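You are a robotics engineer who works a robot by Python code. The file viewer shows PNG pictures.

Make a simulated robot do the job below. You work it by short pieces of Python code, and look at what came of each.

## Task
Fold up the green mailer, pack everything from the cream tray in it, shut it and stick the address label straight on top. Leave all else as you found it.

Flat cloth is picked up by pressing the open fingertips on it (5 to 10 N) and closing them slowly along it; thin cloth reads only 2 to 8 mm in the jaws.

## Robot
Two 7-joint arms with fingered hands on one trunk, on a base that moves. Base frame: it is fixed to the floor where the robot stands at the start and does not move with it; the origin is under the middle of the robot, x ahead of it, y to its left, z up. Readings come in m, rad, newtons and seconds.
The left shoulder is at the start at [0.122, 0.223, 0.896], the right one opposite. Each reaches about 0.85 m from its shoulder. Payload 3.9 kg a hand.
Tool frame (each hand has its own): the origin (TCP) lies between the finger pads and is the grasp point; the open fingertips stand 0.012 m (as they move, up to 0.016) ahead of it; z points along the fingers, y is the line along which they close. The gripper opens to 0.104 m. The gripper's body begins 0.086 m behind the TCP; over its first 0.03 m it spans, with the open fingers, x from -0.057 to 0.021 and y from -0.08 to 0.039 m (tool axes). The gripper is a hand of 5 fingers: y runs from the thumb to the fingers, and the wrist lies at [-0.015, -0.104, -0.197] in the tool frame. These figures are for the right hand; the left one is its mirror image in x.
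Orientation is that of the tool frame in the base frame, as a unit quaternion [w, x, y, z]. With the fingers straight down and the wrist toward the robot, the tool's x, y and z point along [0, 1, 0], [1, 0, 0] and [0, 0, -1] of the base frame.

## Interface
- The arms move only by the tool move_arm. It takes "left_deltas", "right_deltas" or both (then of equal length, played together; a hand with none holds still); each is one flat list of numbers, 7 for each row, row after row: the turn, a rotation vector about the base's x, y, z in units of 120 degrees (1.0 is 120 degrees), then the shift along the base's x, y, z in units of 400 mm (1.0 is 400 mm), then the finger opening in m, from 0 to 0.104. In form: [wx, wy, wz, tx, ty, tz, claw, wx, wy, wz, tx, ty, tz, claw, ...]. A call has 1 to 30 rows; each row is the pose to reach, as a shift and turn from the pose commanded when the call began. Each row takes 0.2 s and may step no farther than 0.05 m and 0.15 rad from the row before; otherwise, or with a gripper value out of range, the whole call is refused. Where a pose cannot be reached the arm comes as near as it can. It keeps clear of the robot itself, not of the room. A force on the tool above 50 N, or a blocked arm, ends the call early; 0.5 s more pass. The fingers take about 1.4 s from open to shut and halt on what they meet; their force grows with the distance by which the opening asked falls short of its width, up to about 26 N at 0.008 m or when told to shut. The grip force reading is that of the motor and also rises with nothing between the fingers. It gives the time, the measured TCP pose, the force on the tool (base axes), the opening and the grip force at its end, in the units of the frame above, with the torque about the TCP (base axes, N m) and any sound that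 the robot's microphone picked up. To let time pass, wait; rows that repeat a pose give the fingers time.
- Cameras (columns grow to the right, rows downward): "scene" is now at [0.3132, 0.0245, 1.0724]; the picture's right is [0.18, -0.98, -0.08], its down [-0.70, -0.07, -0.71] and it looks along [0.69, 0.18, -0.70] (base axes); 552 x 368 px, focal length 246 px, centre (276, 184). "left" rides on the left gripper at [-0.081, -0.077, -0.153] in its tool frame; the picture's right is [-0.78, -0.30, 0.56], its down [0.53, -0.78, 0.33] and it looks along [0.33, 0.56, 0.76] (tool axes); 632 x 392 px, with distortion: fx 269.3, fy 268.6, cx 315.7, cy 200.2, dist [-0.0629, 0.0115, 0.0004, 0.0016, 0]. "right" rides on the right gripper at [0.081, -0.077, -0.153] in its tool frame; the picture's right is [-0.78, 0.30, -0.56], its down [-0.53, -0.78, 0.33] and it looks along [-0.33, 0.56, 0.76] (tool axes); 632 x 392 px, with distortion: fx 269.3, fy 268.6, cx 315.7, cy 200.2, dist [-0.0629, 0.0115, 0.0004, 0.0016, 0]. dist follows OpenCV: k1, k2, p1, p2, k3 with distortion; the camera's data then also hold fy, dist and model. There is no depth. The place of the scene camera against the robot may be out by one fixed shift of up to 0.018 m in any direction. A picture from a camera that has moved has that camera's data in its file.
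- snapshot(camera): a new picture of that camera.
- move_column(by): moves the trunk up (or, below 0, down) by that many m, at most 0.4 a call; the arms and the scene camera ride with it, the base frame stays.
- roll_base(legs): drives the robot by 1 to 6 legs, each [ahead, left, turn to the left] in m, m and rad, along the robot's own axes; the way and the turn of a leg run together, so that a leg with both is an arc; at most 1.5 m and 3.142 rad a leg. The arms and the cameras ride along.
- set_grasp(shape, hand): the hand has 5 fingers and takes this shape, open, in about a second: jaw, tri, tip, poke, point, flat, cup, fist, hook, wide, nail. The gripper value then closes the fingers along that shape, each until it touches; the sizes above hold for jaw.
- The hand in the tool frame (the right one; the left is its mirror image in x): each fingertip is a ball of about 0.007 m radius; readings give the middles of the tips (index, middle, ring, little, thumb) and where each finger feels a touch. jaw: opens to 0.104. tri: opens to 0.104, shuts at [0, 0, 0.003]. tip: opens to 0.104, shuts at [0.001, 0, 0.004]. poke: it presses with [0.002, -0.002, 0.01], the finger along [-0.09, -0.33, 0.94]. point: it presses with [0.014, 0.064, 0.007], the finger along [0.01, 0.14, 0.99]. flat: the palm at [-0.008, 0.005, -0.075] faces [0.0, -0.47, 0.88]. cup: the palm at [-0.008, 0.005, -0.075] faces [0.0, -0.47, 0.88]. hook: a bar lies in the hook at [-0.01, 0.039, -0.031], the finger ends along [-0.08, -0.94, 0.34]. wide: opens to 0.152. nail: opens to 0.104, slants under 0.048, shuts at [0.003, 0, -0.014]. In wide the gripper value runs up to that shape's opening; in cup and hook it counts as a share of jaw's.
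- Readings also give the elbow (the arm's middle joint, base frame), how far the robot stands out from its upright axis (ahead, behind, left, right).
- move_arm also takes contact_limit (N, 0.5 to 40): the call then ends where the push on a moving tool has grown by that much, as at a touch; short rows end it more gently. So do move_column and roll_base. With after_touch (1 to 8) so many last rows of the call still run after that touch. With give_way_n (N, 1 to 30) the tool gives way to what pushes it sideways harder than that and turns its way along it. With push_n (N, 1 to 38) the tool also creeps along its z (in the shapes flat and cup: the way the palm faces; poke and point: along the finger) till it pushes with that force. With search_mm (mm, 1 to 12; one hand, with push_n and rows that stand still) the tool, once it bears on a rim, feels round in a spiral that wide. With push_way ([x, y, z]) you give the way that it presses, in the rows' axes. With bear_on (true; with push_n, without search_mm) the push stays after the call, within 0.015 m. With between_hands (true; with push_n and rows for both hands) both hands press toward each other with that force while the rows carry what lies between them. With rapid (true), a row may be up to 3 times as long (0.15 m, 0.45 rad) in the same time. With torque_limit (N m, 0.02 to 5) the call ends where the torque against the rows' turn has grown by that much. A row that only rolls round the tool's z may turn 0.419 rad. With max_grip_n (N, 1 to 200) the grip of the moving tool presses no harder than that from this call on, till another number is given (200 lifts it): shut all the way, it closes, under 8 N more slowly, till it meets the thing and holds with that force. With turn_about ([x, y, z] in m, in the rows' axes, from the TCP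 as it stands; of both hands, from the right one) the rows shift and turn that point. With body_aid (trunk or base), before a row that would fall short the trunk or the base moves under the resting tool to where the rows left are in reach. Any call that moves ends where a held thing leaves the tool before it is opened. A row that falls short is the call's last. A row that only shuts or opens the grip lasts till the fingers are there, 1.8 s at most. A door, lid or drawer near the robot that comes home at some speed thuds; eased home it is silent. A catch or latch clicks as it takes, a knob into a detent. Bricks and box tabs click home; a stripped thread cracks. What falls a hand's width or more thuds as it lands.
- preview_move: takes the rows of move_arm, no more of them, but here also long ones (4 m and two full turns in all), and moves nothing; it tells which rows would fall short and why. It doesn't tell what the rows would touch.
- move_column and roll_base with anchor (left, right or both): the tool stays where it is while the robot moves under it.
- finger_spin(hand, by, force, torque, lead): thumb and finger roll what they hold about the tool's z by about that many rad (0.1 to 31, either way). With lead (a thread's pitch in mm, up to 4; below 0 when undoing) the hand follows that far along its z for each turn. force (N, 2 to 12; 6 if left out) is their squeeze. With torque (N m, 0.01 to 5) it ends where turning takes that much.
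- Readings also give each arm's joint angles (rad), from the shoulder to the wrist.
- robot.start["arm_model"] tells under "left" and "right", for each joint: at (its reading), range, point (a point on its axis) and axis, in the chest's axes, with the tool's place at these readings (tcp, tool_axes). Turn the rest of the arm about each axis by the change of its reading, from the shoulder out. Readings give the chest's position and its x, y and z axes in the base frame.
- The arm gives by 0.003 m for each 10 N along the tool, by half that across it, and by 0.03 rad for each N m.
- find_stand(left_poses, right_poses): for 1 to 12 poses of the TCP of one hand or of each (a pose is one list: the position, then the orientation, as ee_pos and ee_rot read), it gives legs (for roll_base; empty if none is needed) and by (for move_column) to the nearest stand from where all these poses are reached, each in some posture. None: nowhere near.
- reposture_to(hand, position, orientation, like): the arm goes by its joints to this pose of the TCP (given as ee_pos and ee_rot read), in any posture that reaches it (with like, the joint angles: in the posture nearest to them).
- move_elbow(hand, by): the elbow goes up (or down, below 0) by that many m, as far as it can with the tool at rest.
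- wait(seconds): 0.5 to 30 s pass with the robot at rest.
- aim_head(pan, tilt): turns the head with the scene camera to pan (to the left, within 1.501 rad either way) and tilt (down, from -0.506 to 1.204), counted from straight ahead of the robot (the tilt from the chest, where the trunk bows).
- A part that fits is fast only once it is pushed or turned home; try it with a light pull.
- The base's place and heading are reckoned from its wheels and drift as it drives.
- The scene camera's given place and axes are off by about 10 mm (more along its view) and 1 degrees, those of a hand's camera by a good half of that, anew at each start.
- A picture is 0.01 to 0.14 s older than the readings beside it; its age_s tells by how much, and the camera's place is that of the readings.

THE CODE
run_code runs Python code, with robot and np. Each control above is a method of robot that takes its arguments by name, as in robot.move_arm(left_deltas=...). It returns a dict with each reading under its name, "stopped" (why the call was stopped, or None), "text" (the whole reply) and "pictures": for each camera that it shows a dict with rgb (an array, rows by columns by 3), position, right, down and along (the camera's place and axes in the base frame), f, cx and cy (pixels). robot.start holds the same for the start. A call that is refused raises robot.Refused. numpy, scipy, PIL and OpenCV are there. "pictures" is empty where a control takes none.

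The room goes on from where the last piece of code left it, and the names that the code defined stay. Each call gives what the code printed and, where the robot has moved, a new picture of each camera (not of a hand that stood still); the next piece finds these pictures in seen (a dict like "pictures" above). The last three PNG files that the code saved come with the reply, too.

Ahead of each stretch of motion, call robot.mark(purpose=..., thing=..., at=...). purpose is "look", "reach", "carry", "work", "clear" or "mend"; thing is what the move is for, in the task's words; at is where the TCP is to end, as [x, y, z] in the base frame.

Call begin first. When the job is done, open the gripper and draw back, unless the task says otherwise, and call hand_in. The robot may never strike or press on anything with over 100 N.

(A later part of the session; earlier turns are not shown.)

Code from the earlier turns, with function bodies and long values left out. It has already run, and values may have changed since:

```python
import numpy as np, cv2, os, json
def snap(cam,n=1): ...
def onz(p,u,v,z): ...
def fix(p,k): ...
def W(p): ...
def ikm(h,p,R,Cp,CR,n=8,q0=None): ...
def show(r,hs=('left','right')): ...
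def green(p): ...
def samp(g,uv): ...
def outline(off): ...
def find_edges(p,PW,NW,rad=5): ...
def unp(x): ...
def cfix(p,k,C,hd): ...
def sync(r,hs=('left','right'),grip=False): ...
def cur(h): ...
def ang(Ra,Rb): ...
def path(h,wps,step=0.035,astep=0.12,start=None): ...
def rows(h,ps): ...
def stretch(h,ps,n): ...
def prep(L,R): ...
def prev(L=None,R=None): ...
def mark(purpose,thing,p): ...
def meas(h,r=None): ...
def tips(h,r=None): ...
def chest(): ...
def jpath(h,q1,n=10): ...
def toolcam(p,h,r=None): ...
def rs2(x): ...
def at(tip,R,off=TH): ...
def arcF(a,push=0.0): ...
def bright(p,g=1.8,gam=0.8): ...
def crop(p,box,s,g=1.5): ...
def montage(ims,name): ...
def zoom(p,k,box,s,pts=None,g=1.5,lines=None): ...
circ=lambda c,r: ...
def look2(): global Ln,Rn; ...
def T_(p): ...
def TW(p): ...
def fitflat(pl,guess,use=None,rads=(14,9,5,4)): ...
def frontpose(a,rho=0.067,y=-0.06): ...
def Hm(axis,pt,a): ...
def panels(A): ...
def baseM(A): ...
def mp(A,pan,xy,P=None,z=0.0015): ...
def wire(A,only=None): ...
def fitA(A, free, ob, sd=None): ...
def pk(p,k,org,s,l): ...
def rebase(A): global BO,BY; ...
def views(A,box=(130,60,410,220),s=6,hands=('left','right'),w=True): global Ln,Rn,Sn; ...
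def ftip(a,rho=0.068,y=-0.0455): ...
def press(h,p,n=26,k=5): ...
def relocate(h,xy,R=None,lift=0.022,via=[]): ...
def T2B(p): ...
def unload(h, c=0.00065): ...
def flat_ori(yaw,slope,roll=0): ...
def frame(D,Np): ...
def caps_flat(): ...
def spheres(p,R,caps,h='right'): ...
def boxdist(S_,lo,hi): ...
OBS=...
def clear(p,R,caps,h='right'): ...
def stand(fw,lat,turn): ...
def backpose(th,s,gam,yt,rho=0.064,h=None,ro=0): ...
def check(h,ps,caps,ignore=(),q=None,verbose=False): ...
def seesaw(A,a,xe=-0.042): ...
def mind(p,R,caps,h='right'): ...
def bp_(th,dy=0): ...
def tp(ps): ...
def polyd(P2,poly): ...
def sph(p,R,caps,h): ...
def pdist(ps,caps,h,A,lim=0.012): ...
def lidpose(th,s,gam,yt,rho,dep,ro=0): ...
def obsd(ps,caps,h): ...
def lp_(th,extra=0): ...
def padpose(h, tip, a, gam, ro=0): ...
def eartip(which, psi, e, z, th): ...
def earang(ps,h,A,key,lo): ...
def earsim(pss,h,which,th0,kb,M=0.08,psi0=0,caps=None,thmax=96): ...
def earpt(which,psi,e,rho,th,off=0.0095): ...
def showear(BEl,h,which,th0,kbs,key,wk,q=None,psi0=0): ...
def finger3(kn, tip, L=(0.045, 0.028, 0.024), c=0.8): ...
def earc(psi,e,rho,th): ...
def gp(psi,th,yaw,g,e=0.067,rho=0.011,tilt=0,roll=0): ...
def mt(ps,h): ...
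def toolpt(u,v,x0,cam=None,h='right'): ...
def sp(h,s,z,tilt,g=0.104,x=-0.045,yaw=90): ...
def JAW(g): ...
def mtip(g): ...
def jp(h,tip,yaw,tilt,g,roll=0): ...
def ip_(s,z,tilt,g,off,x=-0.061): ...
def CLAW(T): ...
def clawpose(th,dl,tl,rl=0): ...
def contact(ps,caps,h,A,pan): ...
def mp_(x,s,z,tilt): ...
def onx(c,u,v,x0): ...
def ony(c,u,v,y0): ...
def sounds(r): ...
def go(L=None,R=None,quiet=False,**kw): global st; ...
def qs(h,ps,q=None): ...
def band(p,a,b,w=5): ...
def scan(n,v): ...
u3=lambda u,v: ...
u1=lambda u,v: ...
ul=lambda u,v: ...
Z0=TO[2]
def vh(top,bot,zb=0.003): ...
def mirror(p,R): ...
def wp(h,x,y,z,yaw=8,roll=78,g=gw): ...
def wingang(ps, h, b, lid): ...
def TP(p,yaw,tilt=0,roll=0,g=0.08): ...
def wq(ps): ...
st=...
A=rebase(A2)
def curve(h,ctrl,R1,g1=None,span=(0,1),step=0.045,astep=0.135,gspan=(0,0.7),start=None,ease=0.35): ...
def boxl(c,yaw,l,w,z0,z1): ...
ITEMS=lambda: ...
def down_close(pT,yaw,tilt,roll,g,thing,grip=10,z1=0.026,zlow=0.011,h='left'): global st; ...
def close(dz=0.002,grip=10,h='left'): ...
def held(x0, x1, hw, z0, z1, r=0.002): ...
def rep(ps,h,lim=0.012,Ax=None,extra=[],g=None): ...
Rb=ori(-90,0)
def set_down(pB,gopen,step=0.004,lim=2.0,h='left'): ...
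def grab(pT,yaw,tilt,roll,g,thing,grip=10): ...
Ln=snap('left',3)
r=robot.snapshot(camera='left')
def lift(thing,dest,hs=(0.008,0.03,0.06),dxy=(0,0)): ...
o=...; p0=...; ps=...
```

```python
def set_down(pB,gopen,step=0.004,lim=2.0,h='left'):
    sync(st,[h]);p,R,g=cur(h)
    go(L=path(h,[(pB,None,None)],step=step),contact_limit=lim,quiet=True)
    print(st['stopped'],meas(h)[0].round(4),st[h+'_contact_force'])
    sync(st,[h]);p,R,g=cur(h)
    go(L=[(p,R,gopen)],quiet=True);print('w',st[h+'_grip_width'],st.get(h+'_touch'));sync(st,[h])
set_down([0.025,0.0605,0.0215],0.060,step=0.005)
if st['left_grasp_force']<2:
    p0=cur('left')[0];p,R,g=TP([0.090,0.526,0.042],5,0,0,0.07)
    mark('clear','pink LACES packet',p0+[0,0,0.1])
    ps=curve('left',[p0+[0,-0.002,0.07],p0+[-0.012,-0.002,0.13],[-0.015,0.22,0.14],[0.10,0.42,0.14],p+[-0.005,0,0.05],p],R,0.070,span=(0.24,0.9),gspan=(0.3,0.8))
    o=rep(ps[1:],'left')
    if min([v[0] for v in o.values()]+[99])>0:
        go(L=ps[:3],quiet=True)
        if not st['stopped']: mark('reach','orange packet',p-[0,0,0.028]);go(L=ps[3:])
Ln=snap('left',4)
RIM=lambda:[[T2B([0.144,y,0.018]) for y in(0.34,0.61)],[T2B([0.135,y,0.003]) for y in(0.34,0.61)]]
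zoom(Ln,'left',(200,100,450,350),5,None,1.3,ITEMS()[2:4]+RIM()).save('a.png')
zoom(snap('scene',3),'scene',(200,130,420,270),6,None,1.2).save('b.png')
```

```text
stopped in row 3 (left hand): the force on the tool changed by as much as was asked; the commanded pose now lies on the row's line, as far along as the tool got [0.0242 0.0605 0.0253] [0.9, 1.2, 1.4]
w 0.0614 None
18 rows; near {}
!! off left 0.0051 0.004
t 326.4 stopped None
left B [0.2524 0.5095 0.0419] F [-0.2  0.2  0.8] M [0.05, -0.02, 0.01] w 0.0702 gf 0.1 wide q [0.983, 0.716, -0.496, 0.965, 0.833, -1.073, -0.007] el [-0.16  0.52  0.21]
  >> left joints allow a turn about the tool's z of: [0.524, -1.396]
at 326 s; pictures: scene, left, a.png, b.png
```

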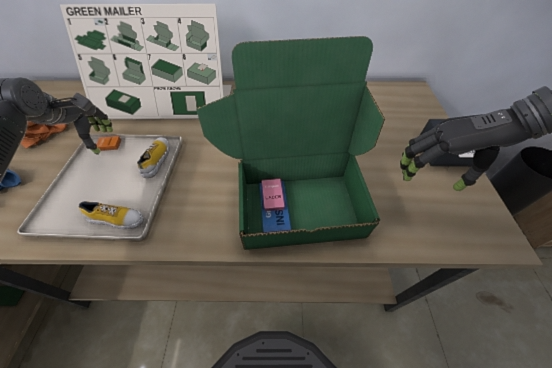

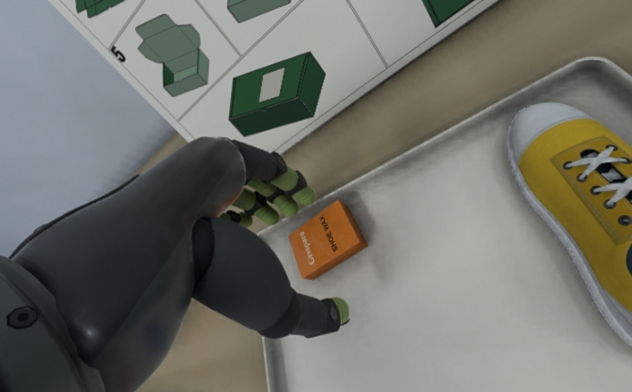

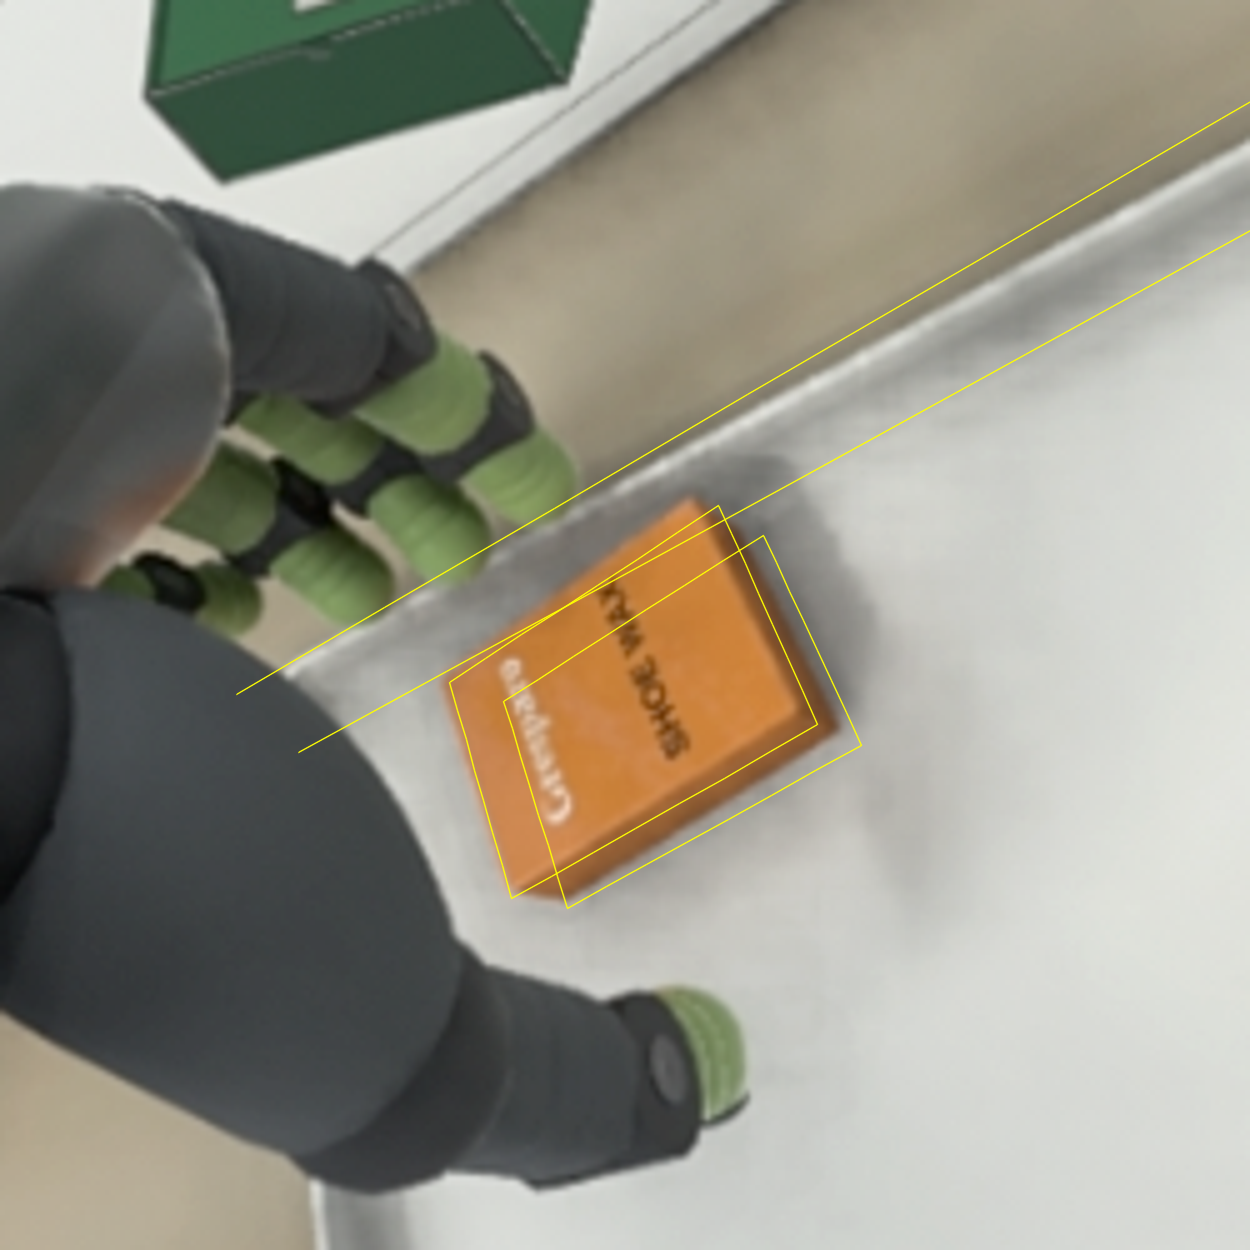

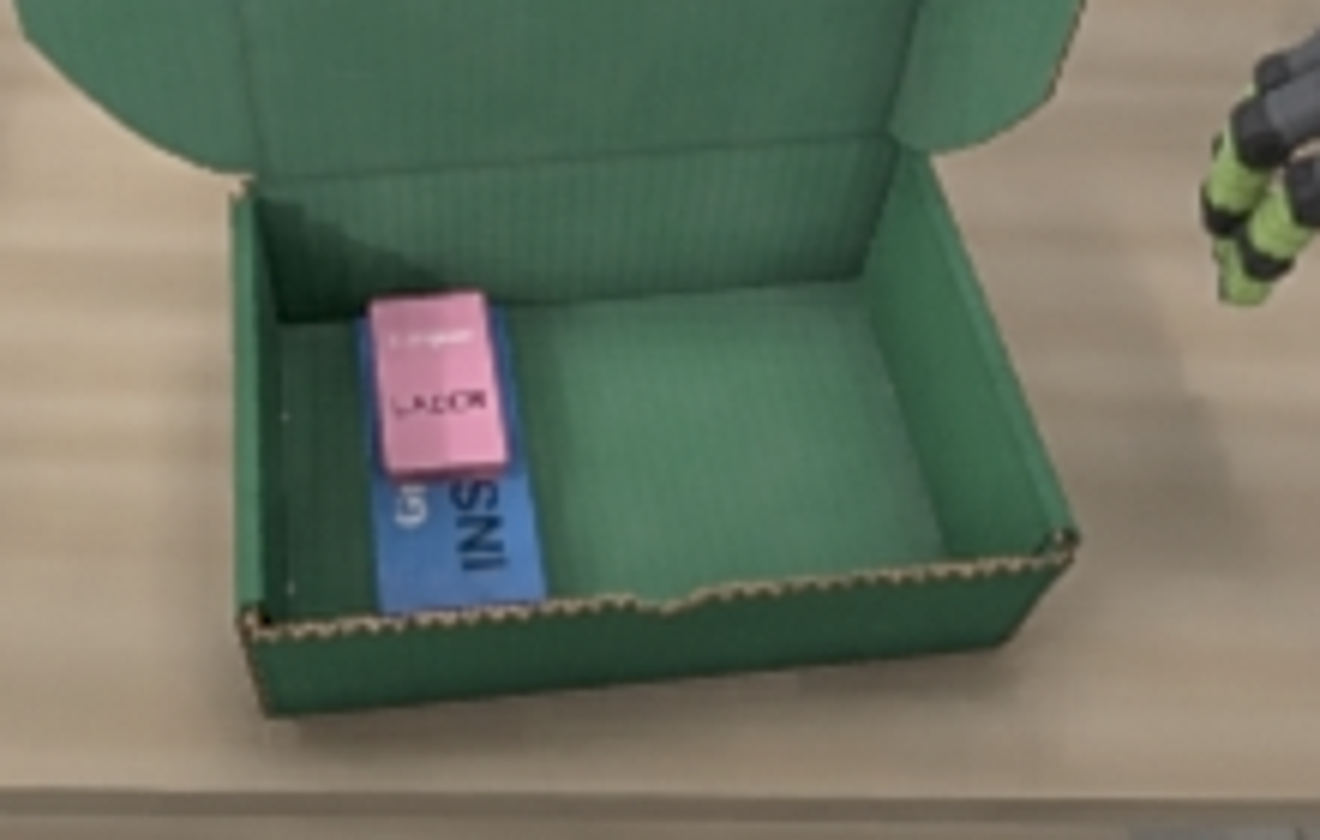

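```python
lq=fix(Ln,'left');uo=lambda u,v:(lq,200+u/5,100+v/5)
print('cam',T_(lq['position']).round(3))
for z in(0.010,0.013,0.016,0.019):
    print(z,'rim',[T_(onz(*uo(*a),Z0+z))[:2].round(4).tolist() for a in[(400,605),(620,488),(1240,148)]],'top',[T_(onz(*uo(*a),Z0+z))[:2].round(4).tolist() for a in[(697,497),(802,703),(510,888),(440,675)]])
print('bottom',[T_(onz(*uo(*a),Z0+0.003))[:2].round(4).tolist() for a in[(838,732),(560,899)]])
print('tips',[T_(W(t)).round(4).tolist() for t in tips('left')])
Sn=snap('scene',6);s_=fix(Sn,'scene');zoom(Sn,'scene',(80,120,190,180),10,None,1.1,ITEMS()[2:4]+RIM()).save('a.png')
# where the camera model puts the measured fingertips
zoom(Ln,'left',(200,100,450,350),5,list(tips('left')),1.3).save('b.png')
```

```text
cam [0.026 0.441 0.188]
0.01 rim [[0.1483, 0.5739], [0.1463, 0.5238], [0.1436, 0.4163]] top [[0.1371, 0.511], [0.0971, 0.5055], [0.0897, 0.5626], [0.1309, 0.568]]
0.013 rim [[0.1462, 0.5717], [0.1443, 0.5224], [0.1416, 0.4167]] top [[0.1352, 0.5098], [0.0959, 0.5044], [0.0886, 0.5605], [0.1291, 0.5659]]
0.016 rim [[0.1442, 0.5694], [0.1422, 0.521], [0.1396, 0.4171]] top [[0.1334, 0.5086], [0.0947, 0.5033], [0.0875, 0.5585], [0.1273, 0.5637]]
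0.019 rim [[0.1421, 0.5672], [0.1402, 0.5196], [0.1376, 0.4176]] top [[0.1315, 0.5074], [0.0935, 0.5022], [0.0864, 0.5564], [0.1255, 0.5616]]
bottom [[0.0933, 0.5041], [0.087, 0.5582]]
tips [[0.1359, 0.527, 0.0388], [0.1346, 0.5438, 0.0378], [0.1339, 0.5606, 0.0427], [0.1341, 0.5758, 0.0543], [0.0523, 0.5249, 0.039]]
at 326 s; pictures: a.png, b.png
```

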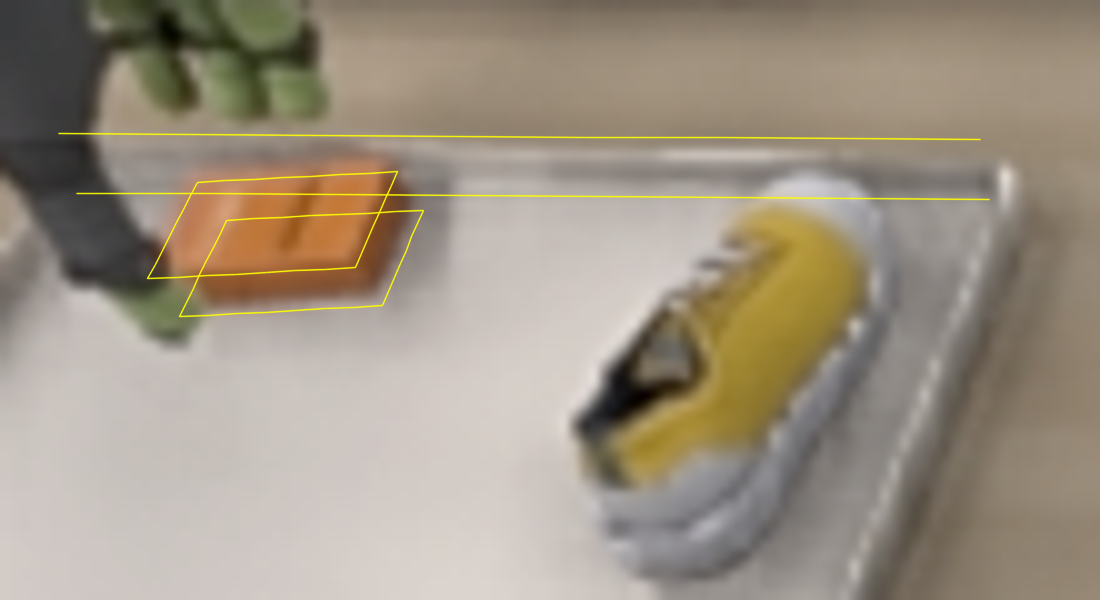

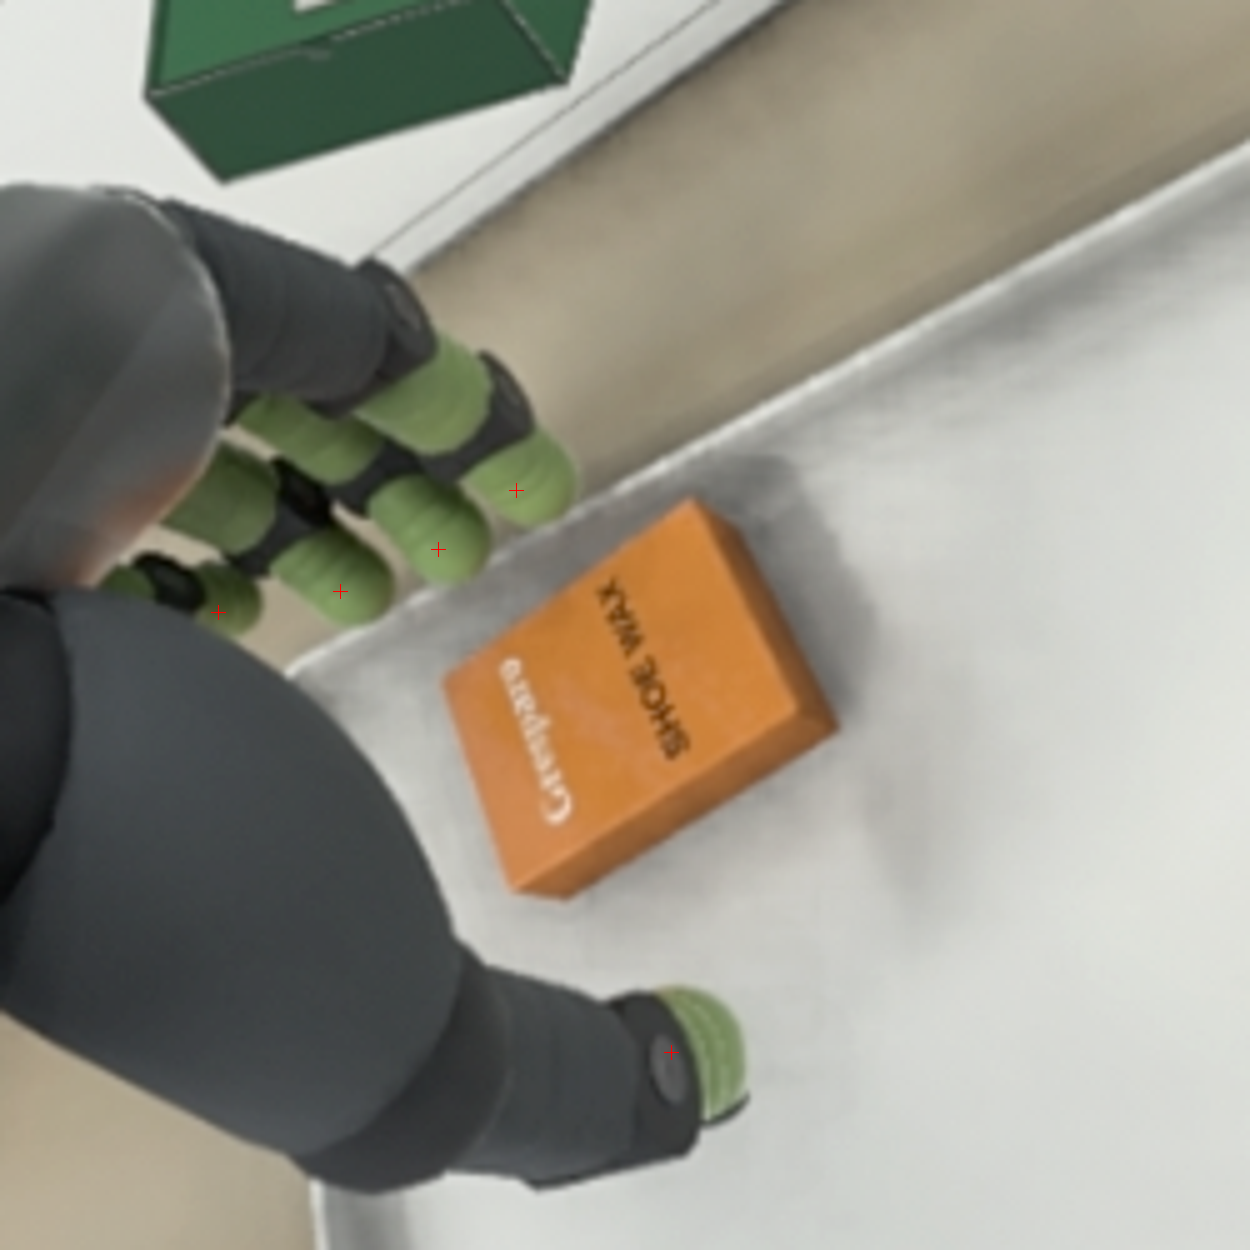

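```python
sync(st,['left'])
W_=[TP(p,6,0,0,0.054) for p in([0.102,0.528,0.037],[0.104,0.528,0.028],[0.104,0.528,0.0225],[0.1035,0.528,0.0185],[0.098,0.5275,0.0150])]
mark('reach','orange packet',W_[-1][0]);go(L=W_,quiet=True)
print(st['stopped'],T_(st['left_ee_pos']).round(4),st['left_contact_force'],st.get('left_touch'),[T_(W(t)).round(4).tolist() for t in tips('left')])
if not st['stopped'] and np.linalg.norm(st['left_contact_force'])<4:
    go(L=[(W_[-1][0],W_[-1][1],0.0)],max_grip_n=10,quiet=True)
    print(st['stopped'],T_(st['left_ee_pos']).round(4),'w',st['left_grip_width'],'gf',st['left_grasp_force'],st['left_contact_force'],st.get('left_touch'));sync(st,['left'])
Ln=snap('left',3);zoom(Ln,'left',(200,100,450,350),5,None,1.3,ITEMS()[2:4]+RIM()).save('a.png')
```

```text
!! off left 0.0091 0.026
None [0.0989 0.5247 0.0236] [1.2, 0.4, 10.2] [[-0.0097, 0.0407, 0.0113], None, None, None, None] [[0.1384, 0.5233, 0.0199], [0.1324, 0.5396, 0.021], [0.1306, 0.5562, 0.0244], [0.1304, 0.5708, 0.0363], [0.0647, 0.5215, 0.0201]]
at 328 s; pictures: scene, left, a.png
```

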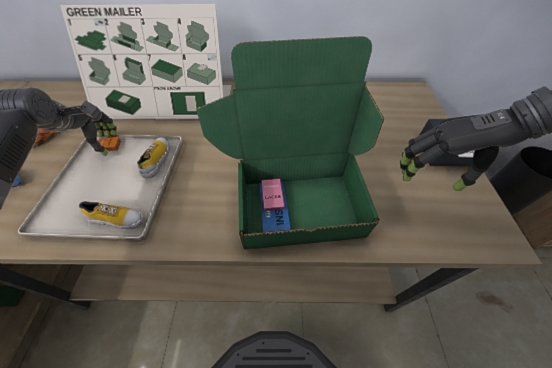

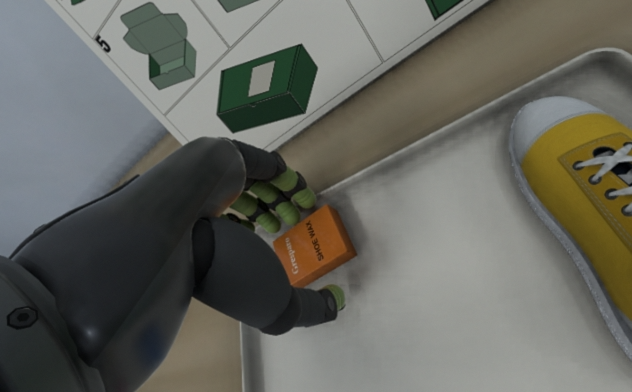

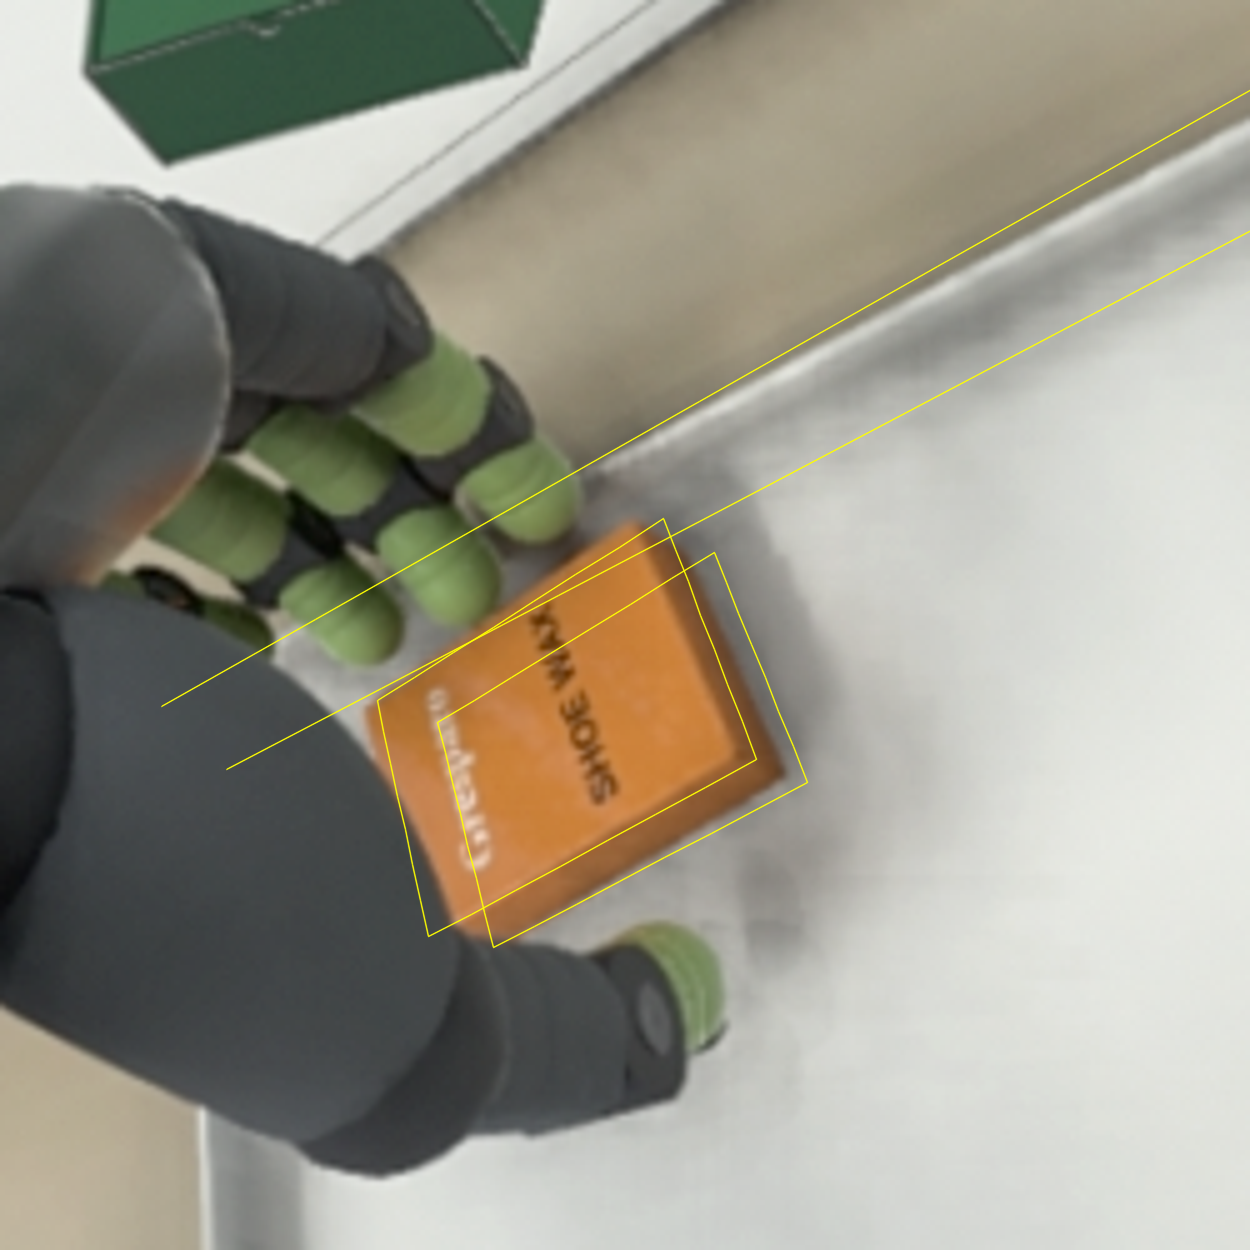

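```python
W_=[TP(p,6,0,0,0.054) for p in([0.0975,0.5285,0.0225],[0.093,0.529,0.0205],[0.088,0.529,0.0175],[0.087,0.529,0.0150])]
mark('mend','orange packet',W_[-1][0]);go(L=W_,quiet=True)
print(st['stopped'],T_(st['left_ee_pos']).round(4),st['left_contact_force'],st.get('left_touch'),[T_(W(t)).round(4).tolist() for t in tips('left')])
Ln=snap('left',3);zoom(Ln,'left',(200,100,450,350),5,None,1.3,ITEMS()[2:4]+RIM()).save('a.png')
```

```text
None [0.0851 0.5261 0.016 ] [0.6, 0.9, 0.5] None [[0.1196, 0.5245, 0.0122], [0.1185, 0.5411, 0.0126], [0.1168, 0.5576, 0.016], [0.1168, 0.5722, 0.0279], [0.0505, 0.5226, 0.0132]]
at 329 s; pictures: scene, left, a.png
```

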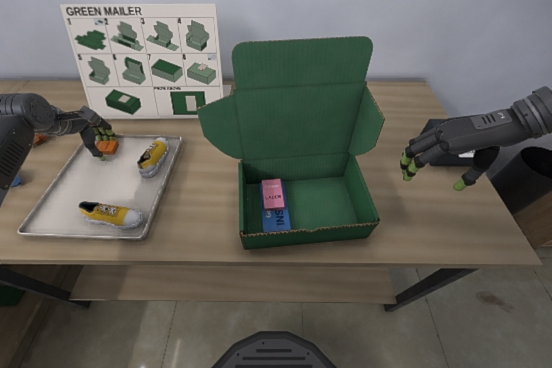

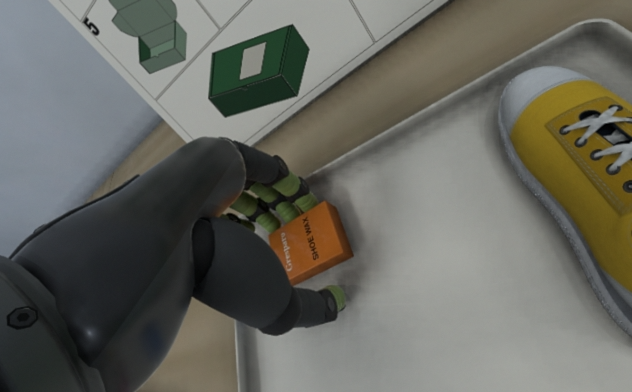

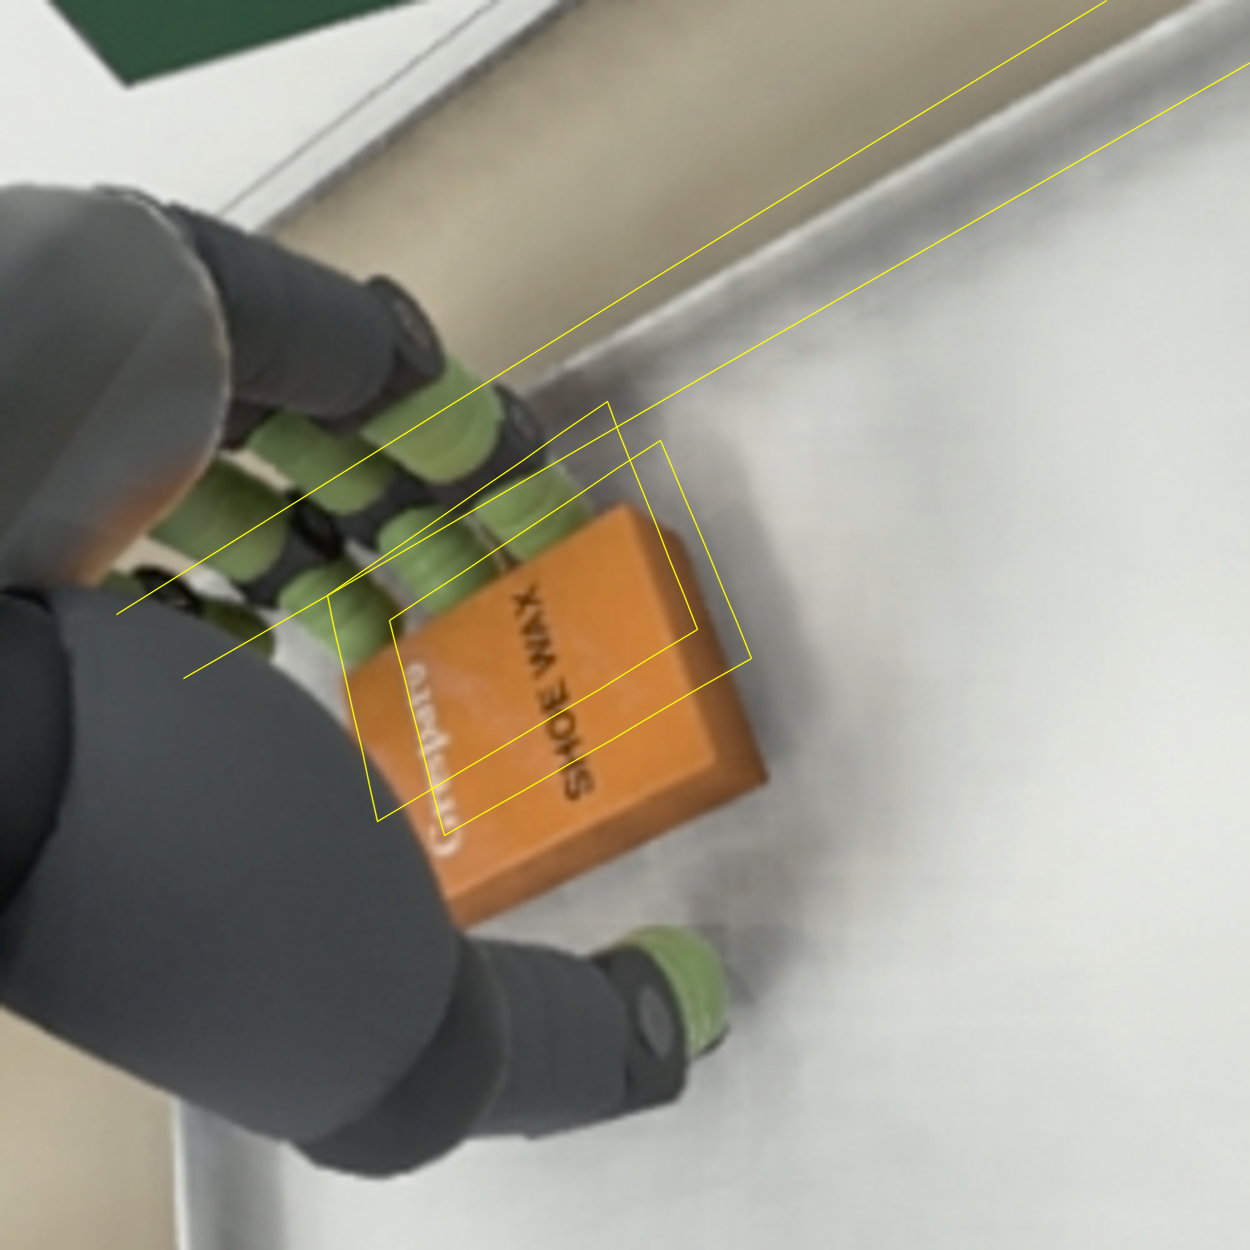

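```python
p,R,g=cur('left');mark('reach','orange packet',p)
go(L=[(p,R,0.0)],max_grip_n=10,quiet=True)
print(st['stopped'],T_(st['left_ee_pos']).round(4),'w',st['left_grip_width'],'gf',st['left_grasp_force'],st['left_contact_force'],st.get('left_touch'));sync(st,['left'])
if lift('orange packet',[-0.045,0.061,0.026],hs=(0.010,0.035,0.07),dxy=(-0.01,0)):
    p0=cur('left')[0];print(p0)
    ps=curve('left',[p0+[-0.025,-0.02,0.04],[0.08,0.38,0.145],[-0.035,0.19,0.14],[-0.043,0.061,0.145],[-0.045,0.061,0.085],[-0.045,0.061,0.038]],Rb,0.0,span=(0.0,0.75),ease=0.2)
    o=rep(ps,'left',extra=held(-0.022,0.035,0.022,-0.002,0.012),g=0.04,lim=0.016)
    if min([v[0] for v in o.values()]+[99])>4: go(L=ps)
views(A,box=(200,130,420,270),s=6,hands=('left','right'),w=False)
```

```text
None [0.0852 0.5258 0.0159] w 0.034 gf 9.2 [0.0, 0.0, -0.2] [[-0.0062, 0.0174, 0.0044], [0.0113, 0.0178, 0.0042], [0.0282, 0.0179, -0.0002], None, [-0.0007, -0.0213, 0.0032]]
None w 0.0321 gf 9.8 [0.3, -0.7, -0.3] [[-0.0055, 0.0176, 0.0043], [0.0107, 0.0181, 0.0035], None, None, [-0.0002, -0.0218, 0.0034]]
[0.2333 0.5072 0.0859]
16 rows; near {'feL': (13.3, 14.9, 15), 'sL': (15.4, 14.9, 15), 'iL': (8.9, 14.9, 15)}
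t 335.8 stopped None
left B [-0.0463  0.0631  0.0383] F [ 0.2 -0.8 -0.6] M [-0.01, 0.04, 0.01] w 0.032 gf 9.7 wide q [0.826, 0.401, -0.916, 1.869, 1.124, -1.36, -0.375] el [-0.16  0.42  0.13]
  >> left_touch: [[-0.0061, 0.0184, 0.0046], [0.0111, 0.0181, 0.0045], -, -, [0.0002, -0.0222, 0.0037]]
  >> left joints allow a turn about the tool's z of: [2.967, -1.745]
at 336 s; pictures: scene, left, a.png, b.png, c.png
```

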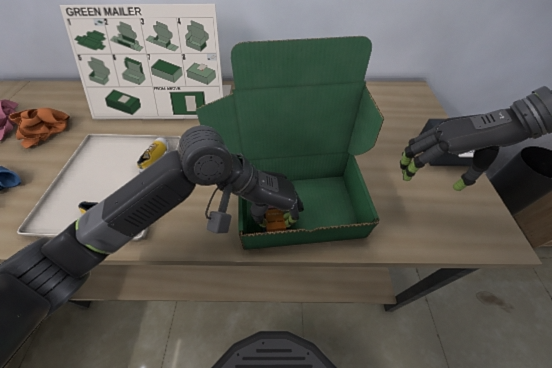

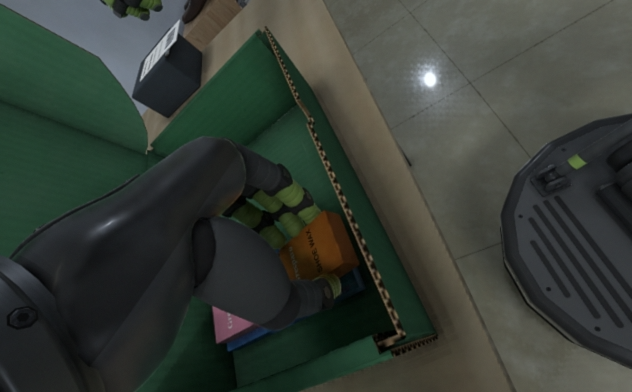

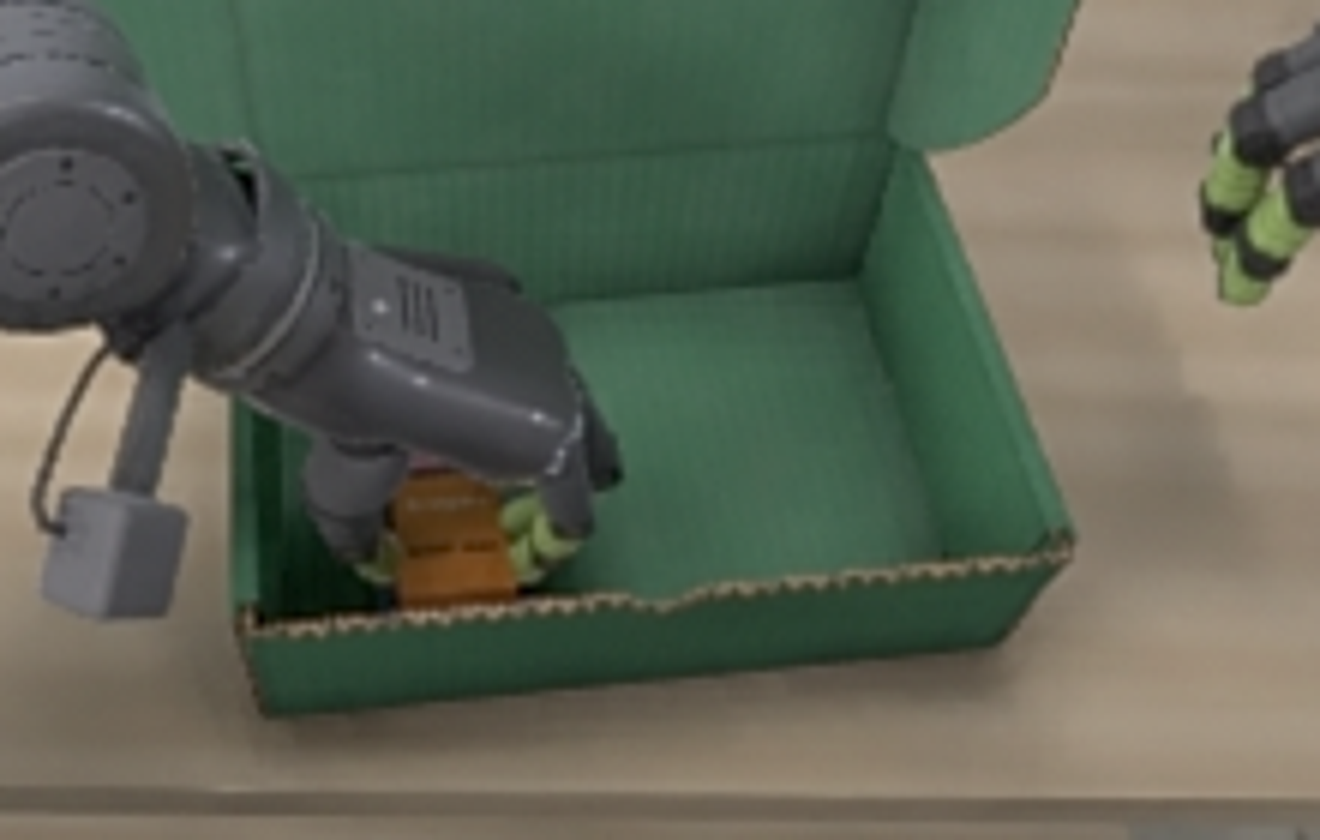

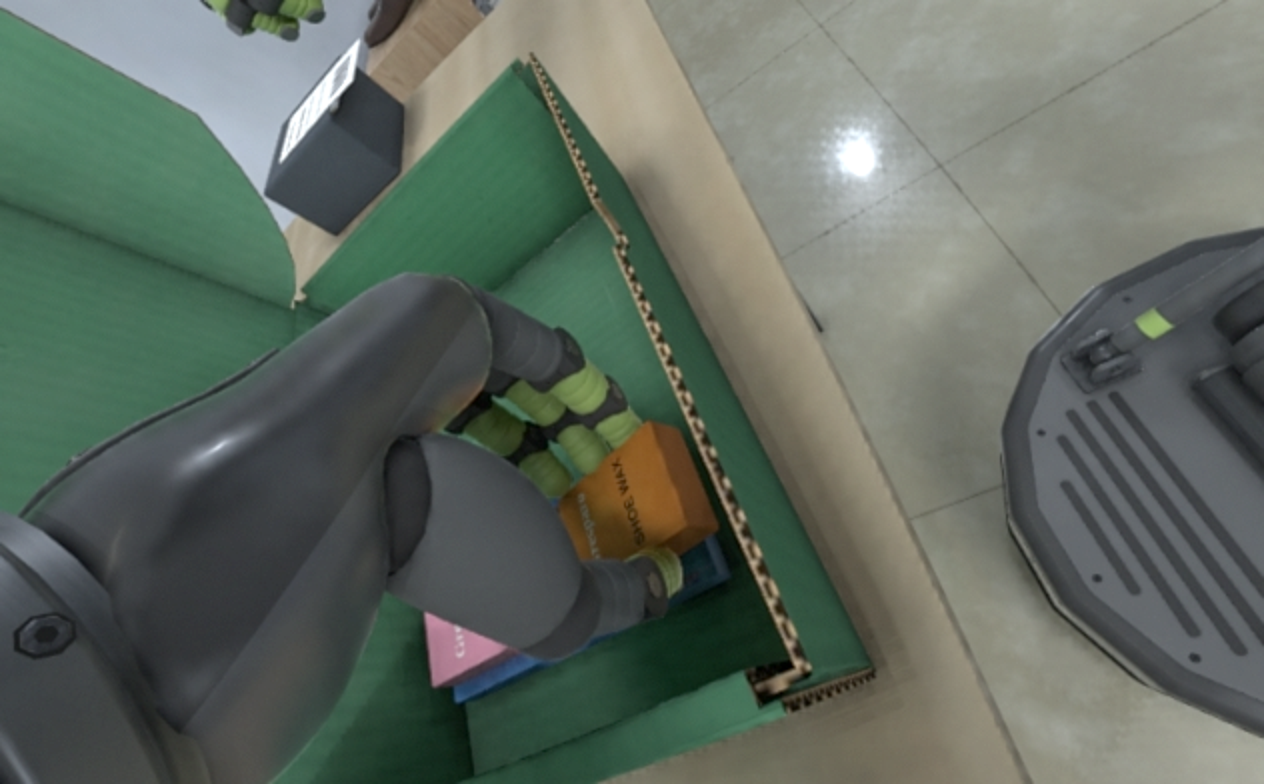

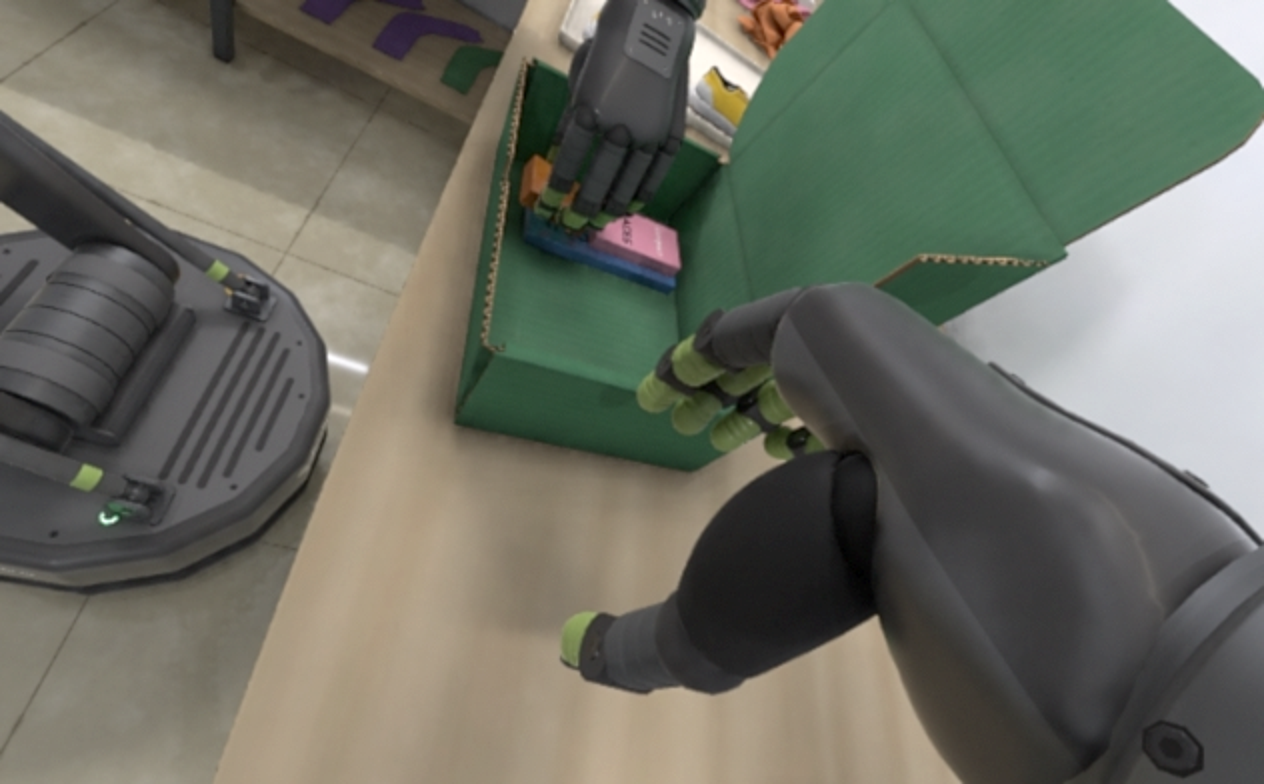

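```python
set_down([-0.0445,0.061,0.0235],0.052,step=0.005)
OBS.pop('orange',None);OBS['rimF']=((0.137,0.333,0),(0.146,0.615,0.013))
for k in('rimN','rimL','rimR'): OBS[k]=(OBS[k][0],OBS[k][1][:2]+(0.013,))
if st['left_grasp_force']<2:
    p0=cur('left')[0];p,R,g=TP([0.034,0.382,0.075],-91,10,15,0.075)
    mark('clear','orange packet',p0+[0,0,0.1])
    ps=curve('left',[p0+[0,-0.002,0.07],p0+[0,-0.002,0.125],[-0.025,0.22,0.135],p+[-0.03,-0.02,0.05],p],R,0.075,span=(0.24,0.9),gspan=(0.3,0.8))
    o=rep(ps[1:],'left')
    if min([v[0] for v in o.values()]+[99])>0:
        go(L=ps[:3],quiet=True)
        if not st['stopped']: mark('reach','far shoe',p-[0,0,0.05]);go(L=ps[3:])
Ln=snap('left',4)
SH=lambda:boxl((0.056,0.3815),-1,0.142,0.046,0.003,0.017)+boxl((-0.129,0.420),84,0.142,0.046,0.003,0.017)
zoom(Ln,'left',(200,60,632,392),3,None,1.3,SH()).save('a.png')
zoom(snap('scene',3),'scene',(200,130,420,270),6,None,1.2).save('b.png')
```

```text
stopped in row 3 (left hand): the force on the tool changed by as much as was asked; the commanded pose now lies on the row's line, as far along as the tool got [-0.0456  0.0614  0.0359] [-0.3, -0.5, 0.6]
w 0.0515 None
13 rows; near {'shoeB': (11.3, 12.9, 12)}
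t 342.0 stopped None
left B [0.1746 0.3708 0.0737] F [ 0.5 -0.3  0.4] M [0.03, 0.03, 0.0] w 0.0754 gf 0.0 wide q [1.04, 0.658, -0.497, 0.899, 1.635, -1.59, -1.733] el [-0.14  0.5   0.21]
  >> left joints allow a turn about the tool's z of: [1.222, -3.316]
at 342 s; pictures: scene, left, a.png, b.png
```

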